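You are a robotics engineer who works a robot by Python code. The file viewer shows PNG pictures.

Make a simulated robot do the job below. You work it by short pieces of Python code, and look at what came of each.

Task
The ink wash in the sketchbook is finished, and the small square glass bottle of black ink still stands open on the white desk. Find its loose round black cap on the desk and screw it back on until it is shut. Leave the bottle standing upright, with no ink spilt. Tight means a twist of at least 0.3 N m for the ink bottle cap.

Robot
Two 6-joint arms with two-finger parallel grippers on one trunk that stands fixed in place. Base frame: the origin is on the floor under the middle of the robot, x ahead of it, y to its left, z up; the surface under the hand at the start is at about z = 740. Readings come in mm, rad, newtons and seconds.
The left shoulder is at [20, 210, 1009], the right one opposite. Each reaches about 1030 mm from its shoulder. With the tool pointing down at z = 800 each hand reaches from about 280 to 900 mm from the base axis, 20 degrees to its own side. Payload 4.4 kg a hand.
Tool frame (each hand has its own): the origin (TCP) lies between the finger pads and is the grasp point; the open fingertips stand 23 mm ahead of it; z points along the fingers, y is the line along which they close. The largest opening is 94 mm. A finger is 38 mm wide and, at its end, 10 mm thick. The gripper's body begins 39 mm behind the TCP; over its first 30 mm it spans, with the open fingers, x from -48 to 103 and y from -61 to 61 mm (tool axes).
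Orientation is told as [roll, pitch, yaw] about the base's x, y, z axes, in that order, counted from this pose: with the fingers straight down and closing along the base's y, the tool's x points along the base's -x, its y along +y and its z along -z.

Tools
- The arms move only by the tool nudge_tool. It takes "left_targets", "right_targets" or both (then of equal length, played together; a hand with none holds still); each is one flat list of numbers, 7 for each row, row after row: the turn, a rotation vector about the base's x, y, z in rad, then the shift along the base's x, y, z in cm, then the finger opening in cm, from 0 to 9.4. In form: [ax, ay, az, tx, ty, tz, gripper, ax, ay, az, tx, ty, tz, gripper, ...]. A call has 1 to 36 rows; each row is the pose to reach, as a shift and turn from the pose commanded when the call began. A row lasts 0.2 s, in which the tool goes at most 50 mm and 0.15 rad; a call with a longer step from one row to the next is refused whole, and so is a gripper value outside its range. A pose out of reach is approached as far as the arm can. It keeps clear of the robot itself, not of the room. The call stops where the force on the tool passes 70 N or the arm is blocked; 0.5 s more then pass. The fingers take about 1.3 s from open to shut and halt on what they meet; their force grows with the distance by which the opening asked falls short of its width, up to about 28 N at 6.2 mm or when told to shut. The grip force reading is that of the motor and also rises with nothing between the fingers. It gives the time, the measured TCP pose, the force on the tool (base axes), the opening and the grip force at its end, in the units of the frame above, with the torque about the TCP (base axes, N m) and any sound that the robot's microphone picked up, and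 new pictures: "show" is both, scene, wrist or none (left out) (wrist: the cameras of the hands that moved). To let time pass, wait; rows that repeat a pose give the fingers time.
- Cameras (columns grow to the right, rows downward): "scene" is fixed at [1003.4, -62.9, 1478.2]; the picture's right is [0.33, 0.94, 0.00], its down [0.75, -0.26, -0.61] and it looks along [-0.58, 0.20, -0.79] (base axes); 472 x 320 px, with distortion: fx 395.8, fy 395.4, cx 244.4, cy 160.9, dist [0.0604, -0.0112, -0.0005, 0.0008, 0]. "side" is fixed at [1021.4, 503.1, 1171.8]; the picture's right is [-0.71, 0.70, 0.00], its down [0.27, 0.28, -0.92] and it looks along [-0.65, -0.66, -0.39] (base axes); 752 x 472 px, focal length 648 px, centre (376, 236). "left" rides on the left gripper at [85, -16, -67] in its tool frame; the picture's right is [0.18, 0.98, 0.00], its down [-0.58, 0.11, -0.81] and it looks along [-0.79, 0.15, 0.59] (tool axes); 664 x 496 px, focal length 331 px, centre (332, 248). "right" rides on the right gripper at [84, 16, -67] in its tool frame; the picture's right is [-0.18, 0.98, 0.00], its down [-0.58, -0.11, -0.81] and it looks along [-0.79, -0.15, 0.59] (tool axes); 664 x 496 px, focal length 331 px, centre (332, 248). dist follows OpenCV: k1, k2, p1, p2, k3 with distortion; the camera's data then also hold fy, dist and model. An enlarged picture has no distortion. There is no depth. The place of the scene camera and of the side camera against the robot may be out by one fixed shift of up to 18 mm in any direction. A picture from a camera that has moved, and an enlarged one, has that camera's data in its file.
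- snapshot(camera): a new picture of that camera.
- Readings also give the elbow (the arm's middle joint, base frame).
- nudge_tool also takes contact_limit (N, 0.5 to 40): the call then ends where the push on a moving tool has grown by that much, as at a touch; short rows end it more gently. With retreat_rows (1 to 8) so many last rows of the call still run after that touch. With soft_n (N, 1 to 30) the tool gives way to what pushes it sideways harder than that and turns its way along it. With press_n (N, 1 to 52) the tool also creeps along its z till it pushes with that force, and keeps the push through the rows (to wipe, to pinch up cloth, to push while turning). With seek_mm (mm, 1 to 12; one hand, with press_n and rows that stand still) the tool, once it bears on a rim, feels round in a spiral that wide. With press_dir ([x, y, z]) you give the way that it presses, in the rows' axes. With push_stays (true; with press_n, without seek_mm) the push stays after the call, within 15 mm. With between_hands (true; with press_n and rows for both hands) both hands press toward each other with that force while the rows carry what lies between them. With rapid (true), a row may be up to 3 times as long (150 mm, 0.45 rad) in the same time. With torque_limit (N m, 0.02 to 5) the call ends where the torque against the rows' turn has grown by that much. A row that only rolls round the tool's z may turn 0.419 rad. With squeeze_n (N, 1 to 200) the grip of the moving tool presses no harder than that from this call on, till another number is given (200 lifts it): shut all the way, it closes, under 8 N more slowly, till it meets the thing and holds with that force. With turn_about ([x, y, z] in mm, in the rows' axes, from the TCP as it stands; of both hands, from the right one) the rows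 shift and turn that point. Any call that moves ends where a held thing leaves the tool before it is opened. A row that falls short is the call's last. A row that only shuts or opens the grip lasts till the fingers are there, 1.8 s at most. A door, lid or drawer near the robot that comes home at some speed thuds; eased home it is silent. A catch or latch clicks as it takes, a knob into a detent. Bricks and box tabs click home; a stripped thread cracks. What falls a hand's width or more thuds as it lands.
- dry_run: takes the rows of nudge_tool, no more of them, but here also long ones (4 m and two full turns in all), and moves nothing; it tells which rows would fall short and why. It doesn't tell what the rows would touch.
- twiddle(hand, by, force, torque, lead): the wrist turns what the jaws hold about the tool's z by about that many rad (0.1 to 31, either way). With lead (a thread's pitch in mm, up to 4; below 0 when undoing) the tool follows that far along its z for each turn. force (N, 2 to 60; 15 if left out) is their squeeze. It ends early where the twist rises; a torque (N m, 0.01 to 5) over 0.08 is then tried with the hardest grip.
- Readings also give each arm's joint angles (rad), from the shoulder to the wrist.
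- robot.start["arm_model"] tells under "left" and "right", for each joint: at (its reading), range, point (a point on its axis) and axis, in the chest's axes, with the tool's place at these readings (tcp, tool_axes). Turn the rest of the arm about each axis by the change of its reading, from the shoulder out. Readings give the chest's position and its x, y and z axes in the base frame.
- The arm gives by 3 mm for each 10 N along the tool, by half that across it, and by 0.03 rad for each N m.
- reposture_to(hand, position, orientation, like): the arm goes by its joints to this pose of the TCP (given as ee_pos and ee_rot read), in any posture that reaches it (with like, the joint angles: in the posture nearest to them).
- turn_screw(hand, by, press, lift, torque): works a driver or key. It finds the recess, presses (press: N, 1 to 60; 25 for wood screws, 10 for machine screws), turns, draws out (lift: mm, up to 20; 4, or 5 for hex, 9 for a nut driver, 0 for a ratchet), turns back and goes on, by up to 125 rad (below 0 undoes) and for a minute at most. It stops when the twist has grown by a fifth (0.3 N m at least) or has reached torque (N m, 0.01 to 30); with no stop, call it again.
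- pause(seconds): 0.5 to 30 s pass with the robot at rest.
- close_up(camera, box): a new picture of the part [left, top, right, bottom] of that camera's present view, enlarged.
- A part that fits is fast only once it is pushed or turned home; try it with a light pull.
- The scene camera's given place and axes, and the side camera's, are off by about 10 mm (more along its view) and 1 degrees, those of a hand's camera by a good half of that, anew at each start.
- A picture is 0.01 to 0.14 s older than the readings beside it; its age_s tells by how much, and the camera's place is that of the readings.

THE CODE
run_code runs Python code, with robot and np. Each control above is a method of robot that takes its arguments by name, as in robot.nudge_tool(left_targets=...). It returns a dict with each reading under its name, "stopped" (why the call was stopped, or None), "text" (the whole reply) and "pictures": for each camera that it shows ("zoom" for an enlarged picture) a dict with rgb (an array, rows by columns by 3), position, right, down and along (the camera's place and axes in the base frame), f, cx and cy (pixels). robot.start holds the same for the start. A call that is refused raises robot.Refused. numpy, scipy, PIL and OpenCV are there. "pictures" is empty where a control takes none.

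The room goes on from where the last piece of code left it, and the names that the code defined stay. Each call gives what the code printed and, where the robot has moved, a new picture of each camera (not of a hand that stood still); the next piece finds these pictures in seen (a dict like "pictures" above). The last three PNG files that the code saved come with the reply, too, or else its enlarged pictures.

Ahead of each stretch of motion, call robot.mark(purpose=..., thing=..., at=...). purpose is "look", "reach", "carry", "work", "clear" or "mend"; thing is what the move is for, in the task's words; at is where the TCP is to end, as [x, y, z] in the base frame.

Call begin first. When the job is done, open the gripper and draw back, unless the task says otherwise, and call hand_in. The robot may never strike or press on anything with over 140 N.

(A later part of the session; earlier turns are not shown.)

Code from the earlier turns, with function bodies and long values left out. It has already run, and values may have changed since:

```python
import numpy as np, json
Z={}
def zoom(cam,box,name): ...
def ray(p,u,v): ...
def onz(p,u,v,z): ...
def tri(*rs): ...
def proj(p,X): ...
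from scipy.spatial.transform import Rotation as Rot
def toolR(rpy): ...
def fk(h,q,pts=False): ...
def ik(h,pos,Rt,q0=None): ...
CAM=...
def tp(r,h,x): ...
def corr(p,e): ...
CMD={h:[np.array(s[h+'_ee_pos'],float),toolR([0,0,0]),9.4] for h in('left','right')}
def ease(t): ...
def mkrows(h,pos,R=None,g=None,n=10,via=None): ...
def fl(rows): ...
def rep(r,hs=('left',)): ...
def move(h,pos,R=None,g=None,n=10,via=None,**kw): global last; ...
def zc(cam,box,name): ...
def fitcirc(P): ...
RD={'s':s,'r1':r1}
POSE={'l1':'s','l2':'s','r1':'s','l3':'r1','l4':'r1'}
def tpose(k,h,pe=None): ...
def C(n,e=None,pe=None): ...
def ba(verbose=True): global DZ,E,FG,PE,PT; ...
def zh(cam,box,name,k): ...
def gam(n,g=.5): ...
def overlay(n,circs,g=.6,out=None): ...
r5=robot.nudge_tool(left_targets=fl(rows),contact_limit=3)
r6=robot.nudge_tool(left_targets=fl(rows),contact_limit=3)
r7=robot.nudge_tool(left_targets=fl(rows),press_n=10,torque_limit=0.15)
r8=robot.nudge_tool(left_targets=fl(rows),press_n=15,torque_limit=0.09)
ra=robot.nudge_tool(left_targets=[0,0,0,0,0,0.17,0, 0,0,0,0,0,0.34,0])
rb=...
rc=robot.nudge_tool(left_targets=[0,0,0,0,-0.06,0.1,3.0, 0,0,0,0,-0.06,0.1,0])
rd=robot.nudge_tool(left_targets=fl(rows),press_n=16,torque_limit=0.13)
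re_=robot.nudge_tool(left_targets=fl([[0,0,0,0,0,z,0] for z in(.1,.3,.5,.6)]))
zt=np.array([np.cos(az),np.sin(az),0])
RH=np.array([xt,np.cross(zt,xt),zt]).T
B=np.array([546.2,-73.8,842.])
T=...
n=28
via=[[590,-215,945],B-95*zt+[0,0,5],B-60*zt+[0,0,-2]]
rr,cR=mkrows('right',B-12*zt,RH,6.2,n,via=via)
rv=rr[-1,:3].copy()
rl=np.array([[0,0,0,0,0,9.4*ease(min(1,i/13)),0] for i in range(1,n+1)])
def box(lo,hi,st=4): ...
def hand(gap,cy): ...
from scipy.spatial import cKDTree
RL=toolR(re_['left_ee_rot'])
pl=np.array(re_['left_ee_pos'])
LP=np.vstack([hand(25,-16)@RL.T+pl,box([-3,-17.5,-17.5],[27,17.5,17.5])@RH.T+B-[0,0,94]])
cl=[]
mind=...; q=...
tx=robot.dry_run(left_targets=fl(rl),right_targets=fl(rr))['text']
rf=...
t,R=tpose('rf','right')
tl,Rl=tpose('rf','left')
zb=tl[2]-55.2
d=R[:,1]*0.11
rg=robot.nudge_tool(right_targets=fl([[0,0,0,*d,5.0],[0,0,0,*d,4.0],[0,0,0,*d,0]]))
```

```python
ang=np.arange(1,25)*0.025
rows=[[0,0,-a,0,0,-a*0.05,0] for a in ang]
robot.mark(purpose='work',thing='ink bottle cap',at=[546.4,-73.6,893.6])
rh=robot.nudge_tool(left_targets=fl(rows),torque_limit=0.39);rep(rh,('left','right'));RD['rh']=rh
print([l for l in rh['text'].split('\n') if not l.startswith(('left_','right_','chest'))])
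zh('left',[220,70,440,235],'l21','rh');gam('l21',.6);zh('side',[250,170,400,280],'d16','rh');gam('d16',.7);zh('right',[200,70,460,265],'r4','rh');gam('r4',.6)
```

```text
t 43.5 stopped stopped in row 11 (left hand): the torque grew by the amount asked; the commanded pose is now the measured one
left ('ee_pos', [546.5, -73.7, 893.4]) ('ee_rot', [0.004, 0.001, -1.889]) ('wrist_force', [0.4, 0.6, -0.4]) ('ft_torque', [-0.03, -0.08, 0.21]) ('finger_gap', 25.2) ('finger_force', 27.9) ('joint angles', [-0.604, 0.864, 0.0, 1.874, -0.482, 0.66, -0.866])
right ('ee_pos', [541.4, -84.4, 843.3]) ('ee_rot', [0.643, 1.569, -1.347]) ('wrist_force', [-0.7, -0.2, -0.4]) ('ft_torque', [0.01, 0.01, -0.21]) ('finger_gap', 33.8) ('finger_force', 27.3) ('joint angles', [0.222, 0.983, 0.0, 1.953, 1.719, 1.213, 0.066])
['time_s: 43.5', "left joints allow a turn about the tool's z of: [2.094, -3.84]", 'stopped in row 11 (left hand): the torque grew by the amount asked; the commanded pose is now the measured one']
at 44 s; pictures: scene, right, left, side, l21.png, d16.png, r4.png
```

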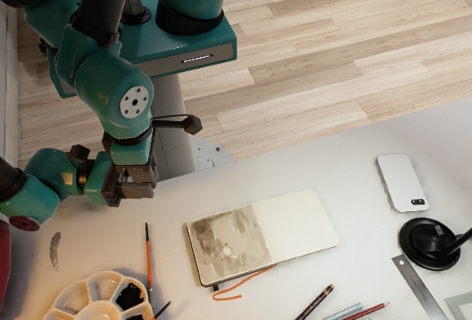

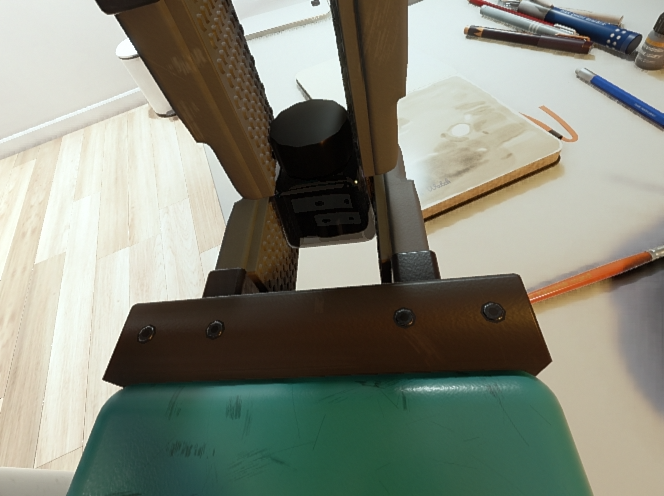

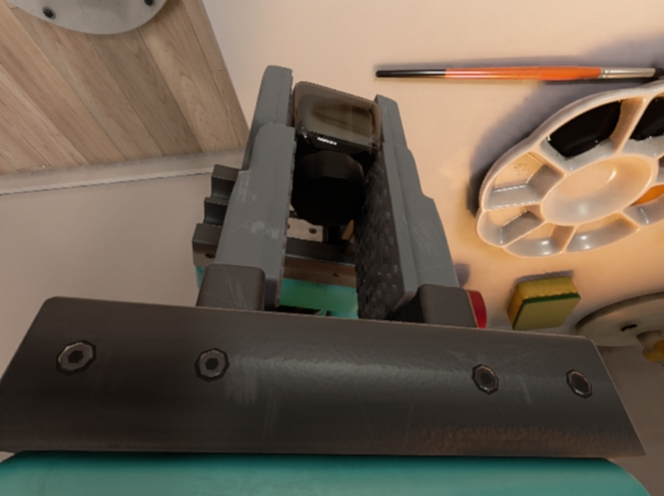

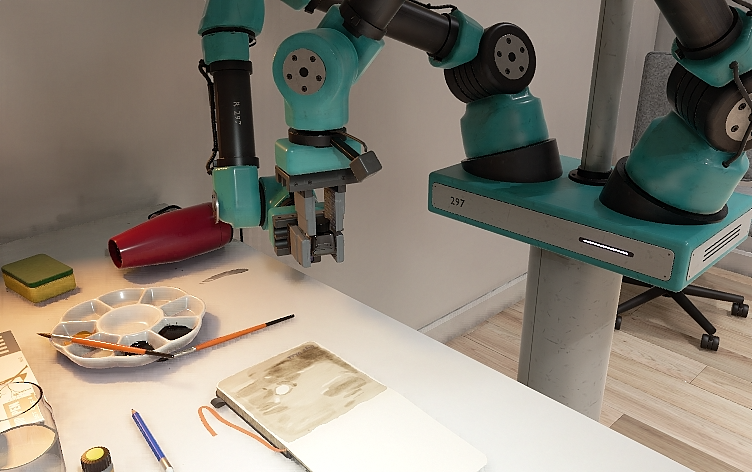

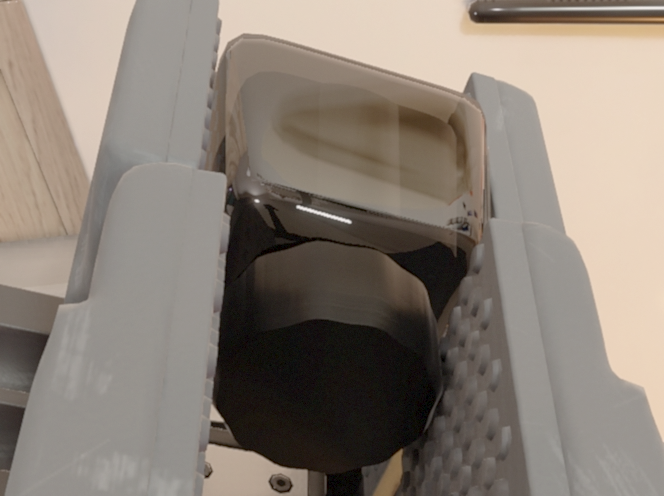

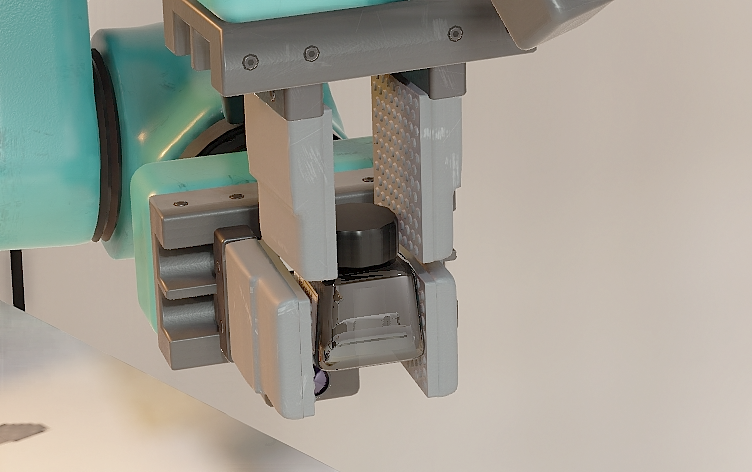

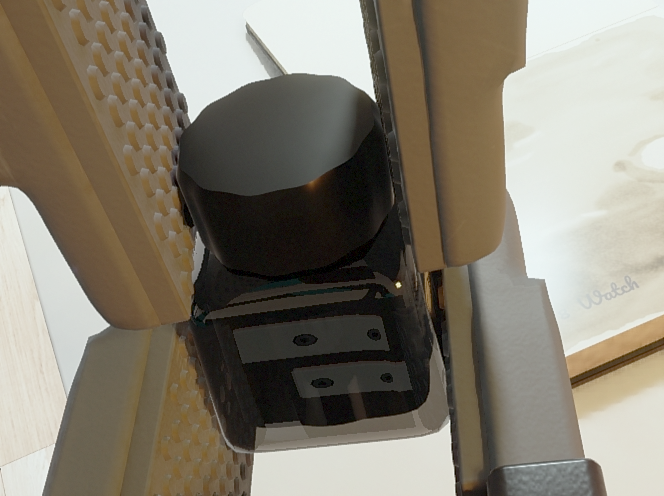

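```python
p0=CMD['right'][0].copy();CMD['right'][2]=6.2;pe_=p0-115*zt+[0,0,70]
rr,cR=mkrows('right',pe_,None,6.2,12,via=[p0-60*zt+[0,0,-2],p0-90*zt+[0,0,5]])
n=17
rr=np.vstack([[0,0,0,0,0,0,6.2],rr]+[rr[-1:]]*(n-12))
rl=np.array([[0]*7]+[np.r_[np.array([0,0,0.08,-.15,.12,-9.4])*ease(np.clip((i-5)/12,0,1)),0] for i in range(1,n+1)])
RL=toolR(rh['left_ee_rot']);pl=np.array(rh['left_ee_pos'])
LP=np.vstack([hand(25,-16)@RL.T+pl,box([-4,-17.5,-17.5],[27,17.5,17.5])@RH.T+B])
q=np.array(rh['right_joint angles']);mind=1e9;cl=[]
for rw,lw in zip(rr,rl):
    p=np.array(rh['right_ee_pos'])+rw[3:6]*10
    q,cst=ik('right',p,RH,q);J=fk('right',q,True)[2];mind=min(mind,np.linalg.norm(T-J[5],axis=1).min())
    cl.append(cKDTree(LP+lw[3:6]*10).query(hand(rw[6]*10,16)@RH.T+p)[0].min())
print(np.array(cl),mind,J[3]);tx=robot.dry_run(left_targets=fl(rl),right_targets=fl(rr))['text'];print(tx)
if min(cl)>6 and mind>118 and 'every row' in tx:
    robot.mark(purpose='carry',thing='ink bottle',at=[545,-72.5,795])
    ri=robot.nudge_tool(left_targets=fl(rl),right_targets=fl(rr));CMD['right']=cR;rep(ri,('left','right'))
    if ri['stopped'] is None:
        rj=robot.nudge_tool(left_targets=fl([[0,0,0,0,0,-.1*i,0] for i in range(1,10)]),contact_limit=2.5);rep(rj);RD['rj']=rj
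        print(fk('left',rj['left_joint angles'])[0])
        zh('left',[220,70,440,235],'l22','rj');gam('l22',.6);zh('side',[280,262,380,330],'d17','rj');gam('d17',.7)
```

```text
[ 8.86  8.97  9.16  9.15 13.65 25.63 39.22 51.75 49.85 47.44 52.58 56.41
 57.79 57.8  57.77 57.85 58.34 58.62] 121.0794624108678 [ 339.88 -438.62 1264.2 ]
every row is in reach
t 48.0 stopped None
left ('ee_pos', [545.2, -72.5, 798.3]) ('ee_rot', [0.006, 0.002, -1.81]) ('wrist_force', [0.1, 0.2, -0.9]) ('ft_torque', [-0.01, -0.02, 0.0]) ('finger_gap', 25.2) ('finger_force', 27.9) ('joint angles', [-0.546, 1.007, 0.0, 1.916, -0.67, 0.496, -0.627])
right ('ee_pos', [497.8, -190.2, 911.4]) ('ee_rot', [0.569, 1.567, -1.411]) ('wrist_force', [-0.1, -0.9, 0.6]) ('ft_torque', [-0.02, 0.03, -0.01]) ('finger_gap', 61.5) ('finger_force', 0.0) ('joint angles', [0.38, 0.74, 0.0, 2.066, 1.511, 1.251, 0.208])
t 50.0 stopped stopped in row 8 (left hand): the force on the tool changed by as much as was asked; the commanded pose now lies on the row's line, as far along as the tool got
left ('ee_pos', [545.0, -72.7, 794.8]) ('ee_rot', [0.006, 0.002, -1.81]) ('wrist_force', [0.1, 0.2, 0.0]) ('ft_torque', [-0.01, 0.0, -0.01]) ('finger_gap', 25.2) ('finger_force', 27.7) ('joint angles', [-0.543, 1.014, 0.0, 1.918, -0.682, 0.489, -0.616])
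[544.06 -72.86 794.75]
at 50 s; pictures: scene, right, left, side, l22.png, d17.png
```

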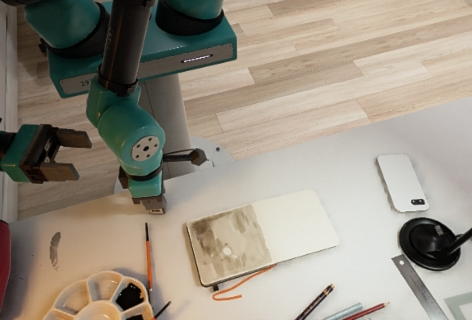

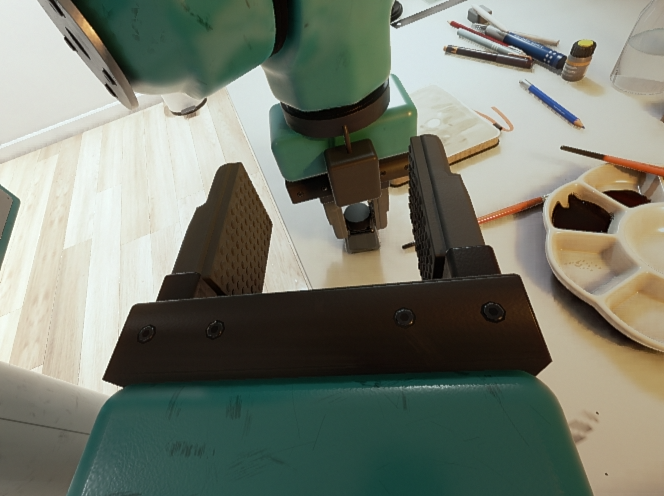

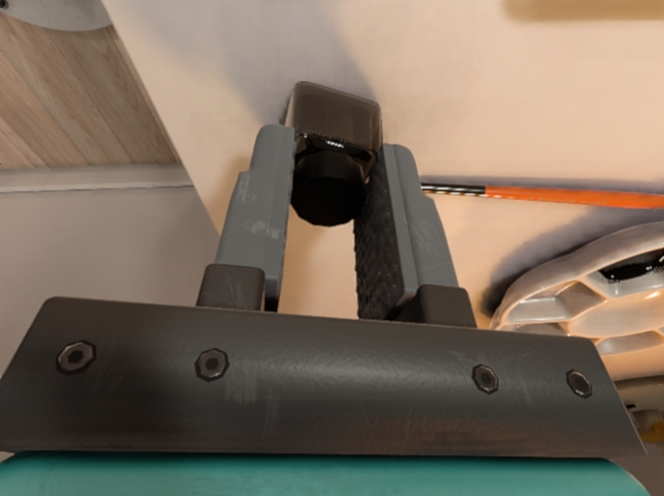

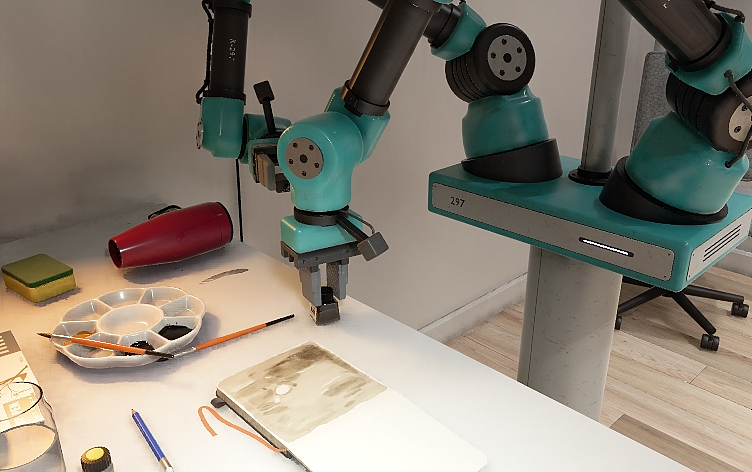

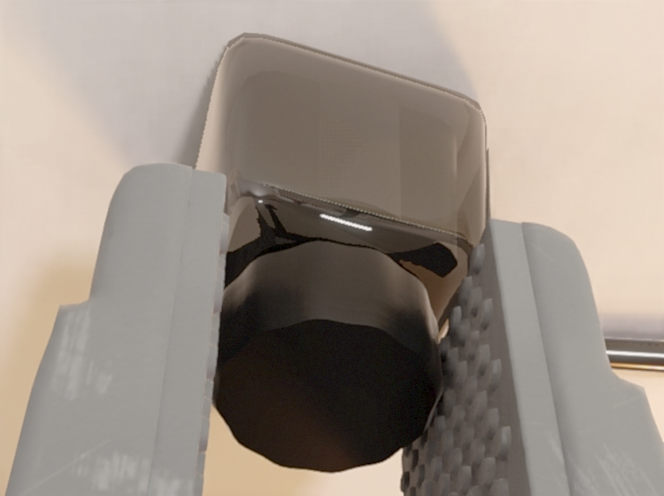

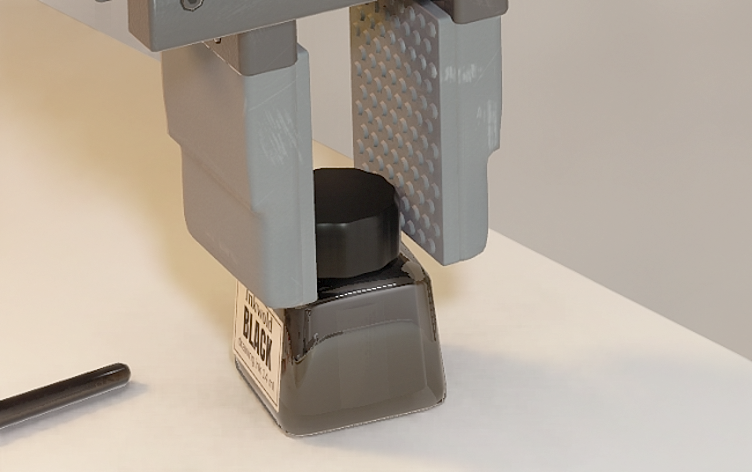

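```python
CMD['left']=[np.array(rj['left_ee_pos']),toolR(rj['left_ee_rot']),5.5]
p0=CMD['left'][0];tgt=p0+[5,110,135]
rows,c=mkrows('left',tgt,None,8.0,10,via=[p0+[0,0,80]])
robot.mark(purpose='clear',thing='ink bottle',at=[float(x) for x in tgt])
rk=robot.nudge_tool(left_targets=fl(np.vstack([[0,0,0,0,0,0,5.5],rows])));rep(rk);RD['rk']=rk
print([l for r in (r5,r6,r7,r8,ra,rb,rc,rd,re_,rf,rg,rh,ri,rj,rk) for l in r['text'].split('\n') if not l.startswith(('left','right','chest','time','stopped'))])
zh('side',[290,275,362,335],'d18','rk');gam('d18',.7);zh('scene',[130,180,186,228],'s10','rk');zh('side',[0,180,420,472],'d19','rk');
```

```text
t 53.1 stopped None
left ('ee_pos', [548.5, 40.2, 928.0]) ('ee_rot', [0.002, -0.002, -1.81]) ('wrist_force', [0.4, 0.1, 0.9]) ('ft_torque', [0.03, -0.01, -0.02]) ('finger_gap', 79.0) ('finger_force', 0.1) ('joint angles', [-0.459, 0.691, 0.0, 2.0, -0.513, 0.672, -0.911])
[]
at 53 s; pictures: scene, left, side, d18.png, s10.png, d19.png
```

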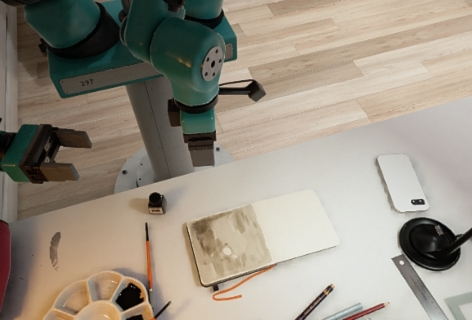

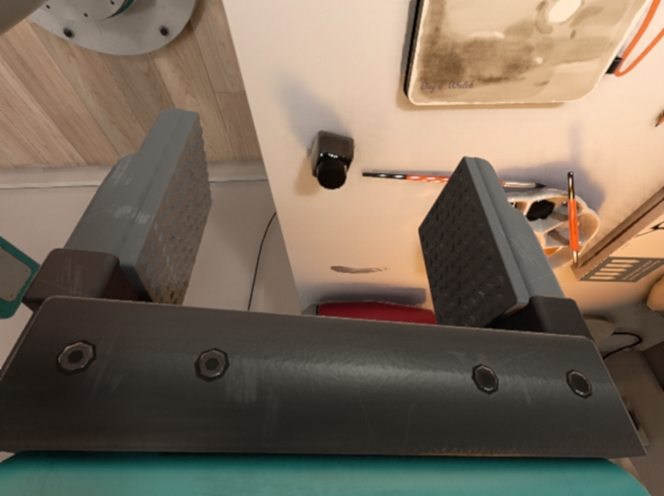

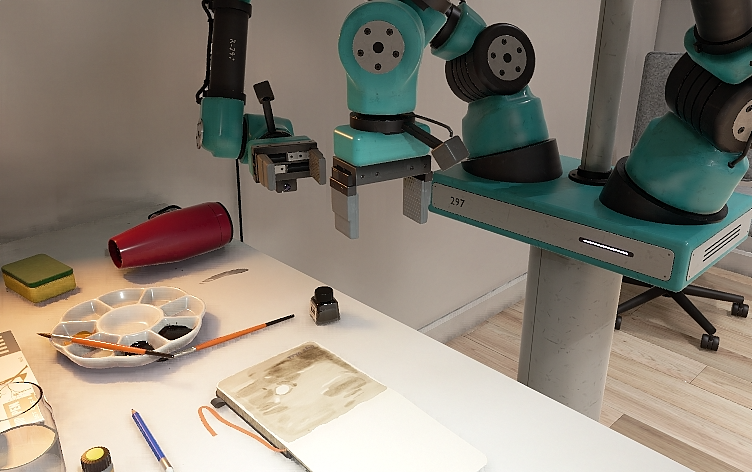

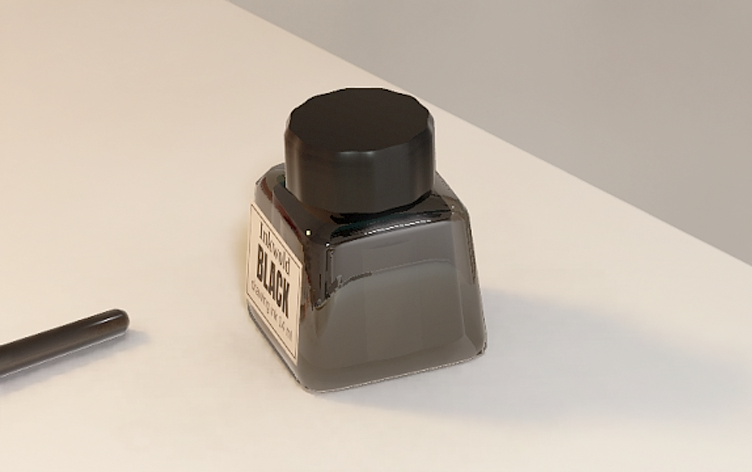

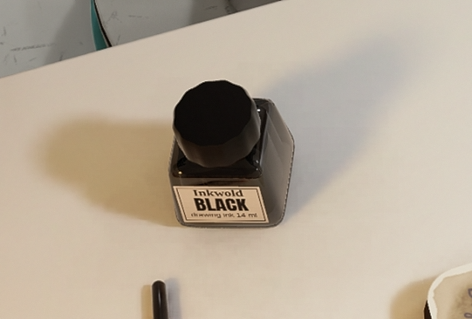

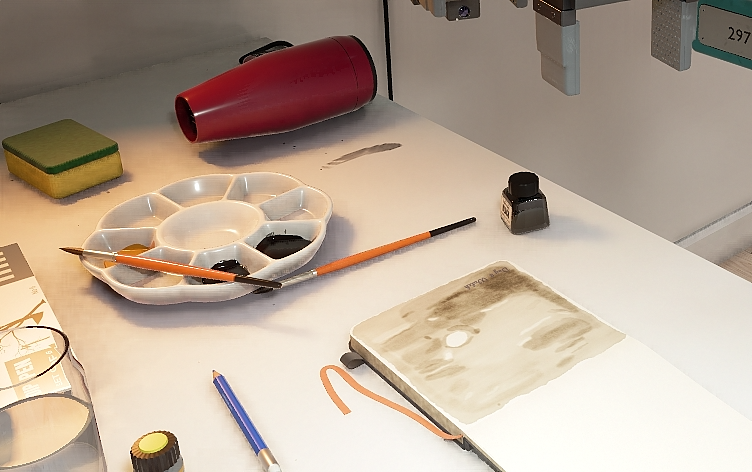

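Request:
hand_in()

```text
Handed in.
```

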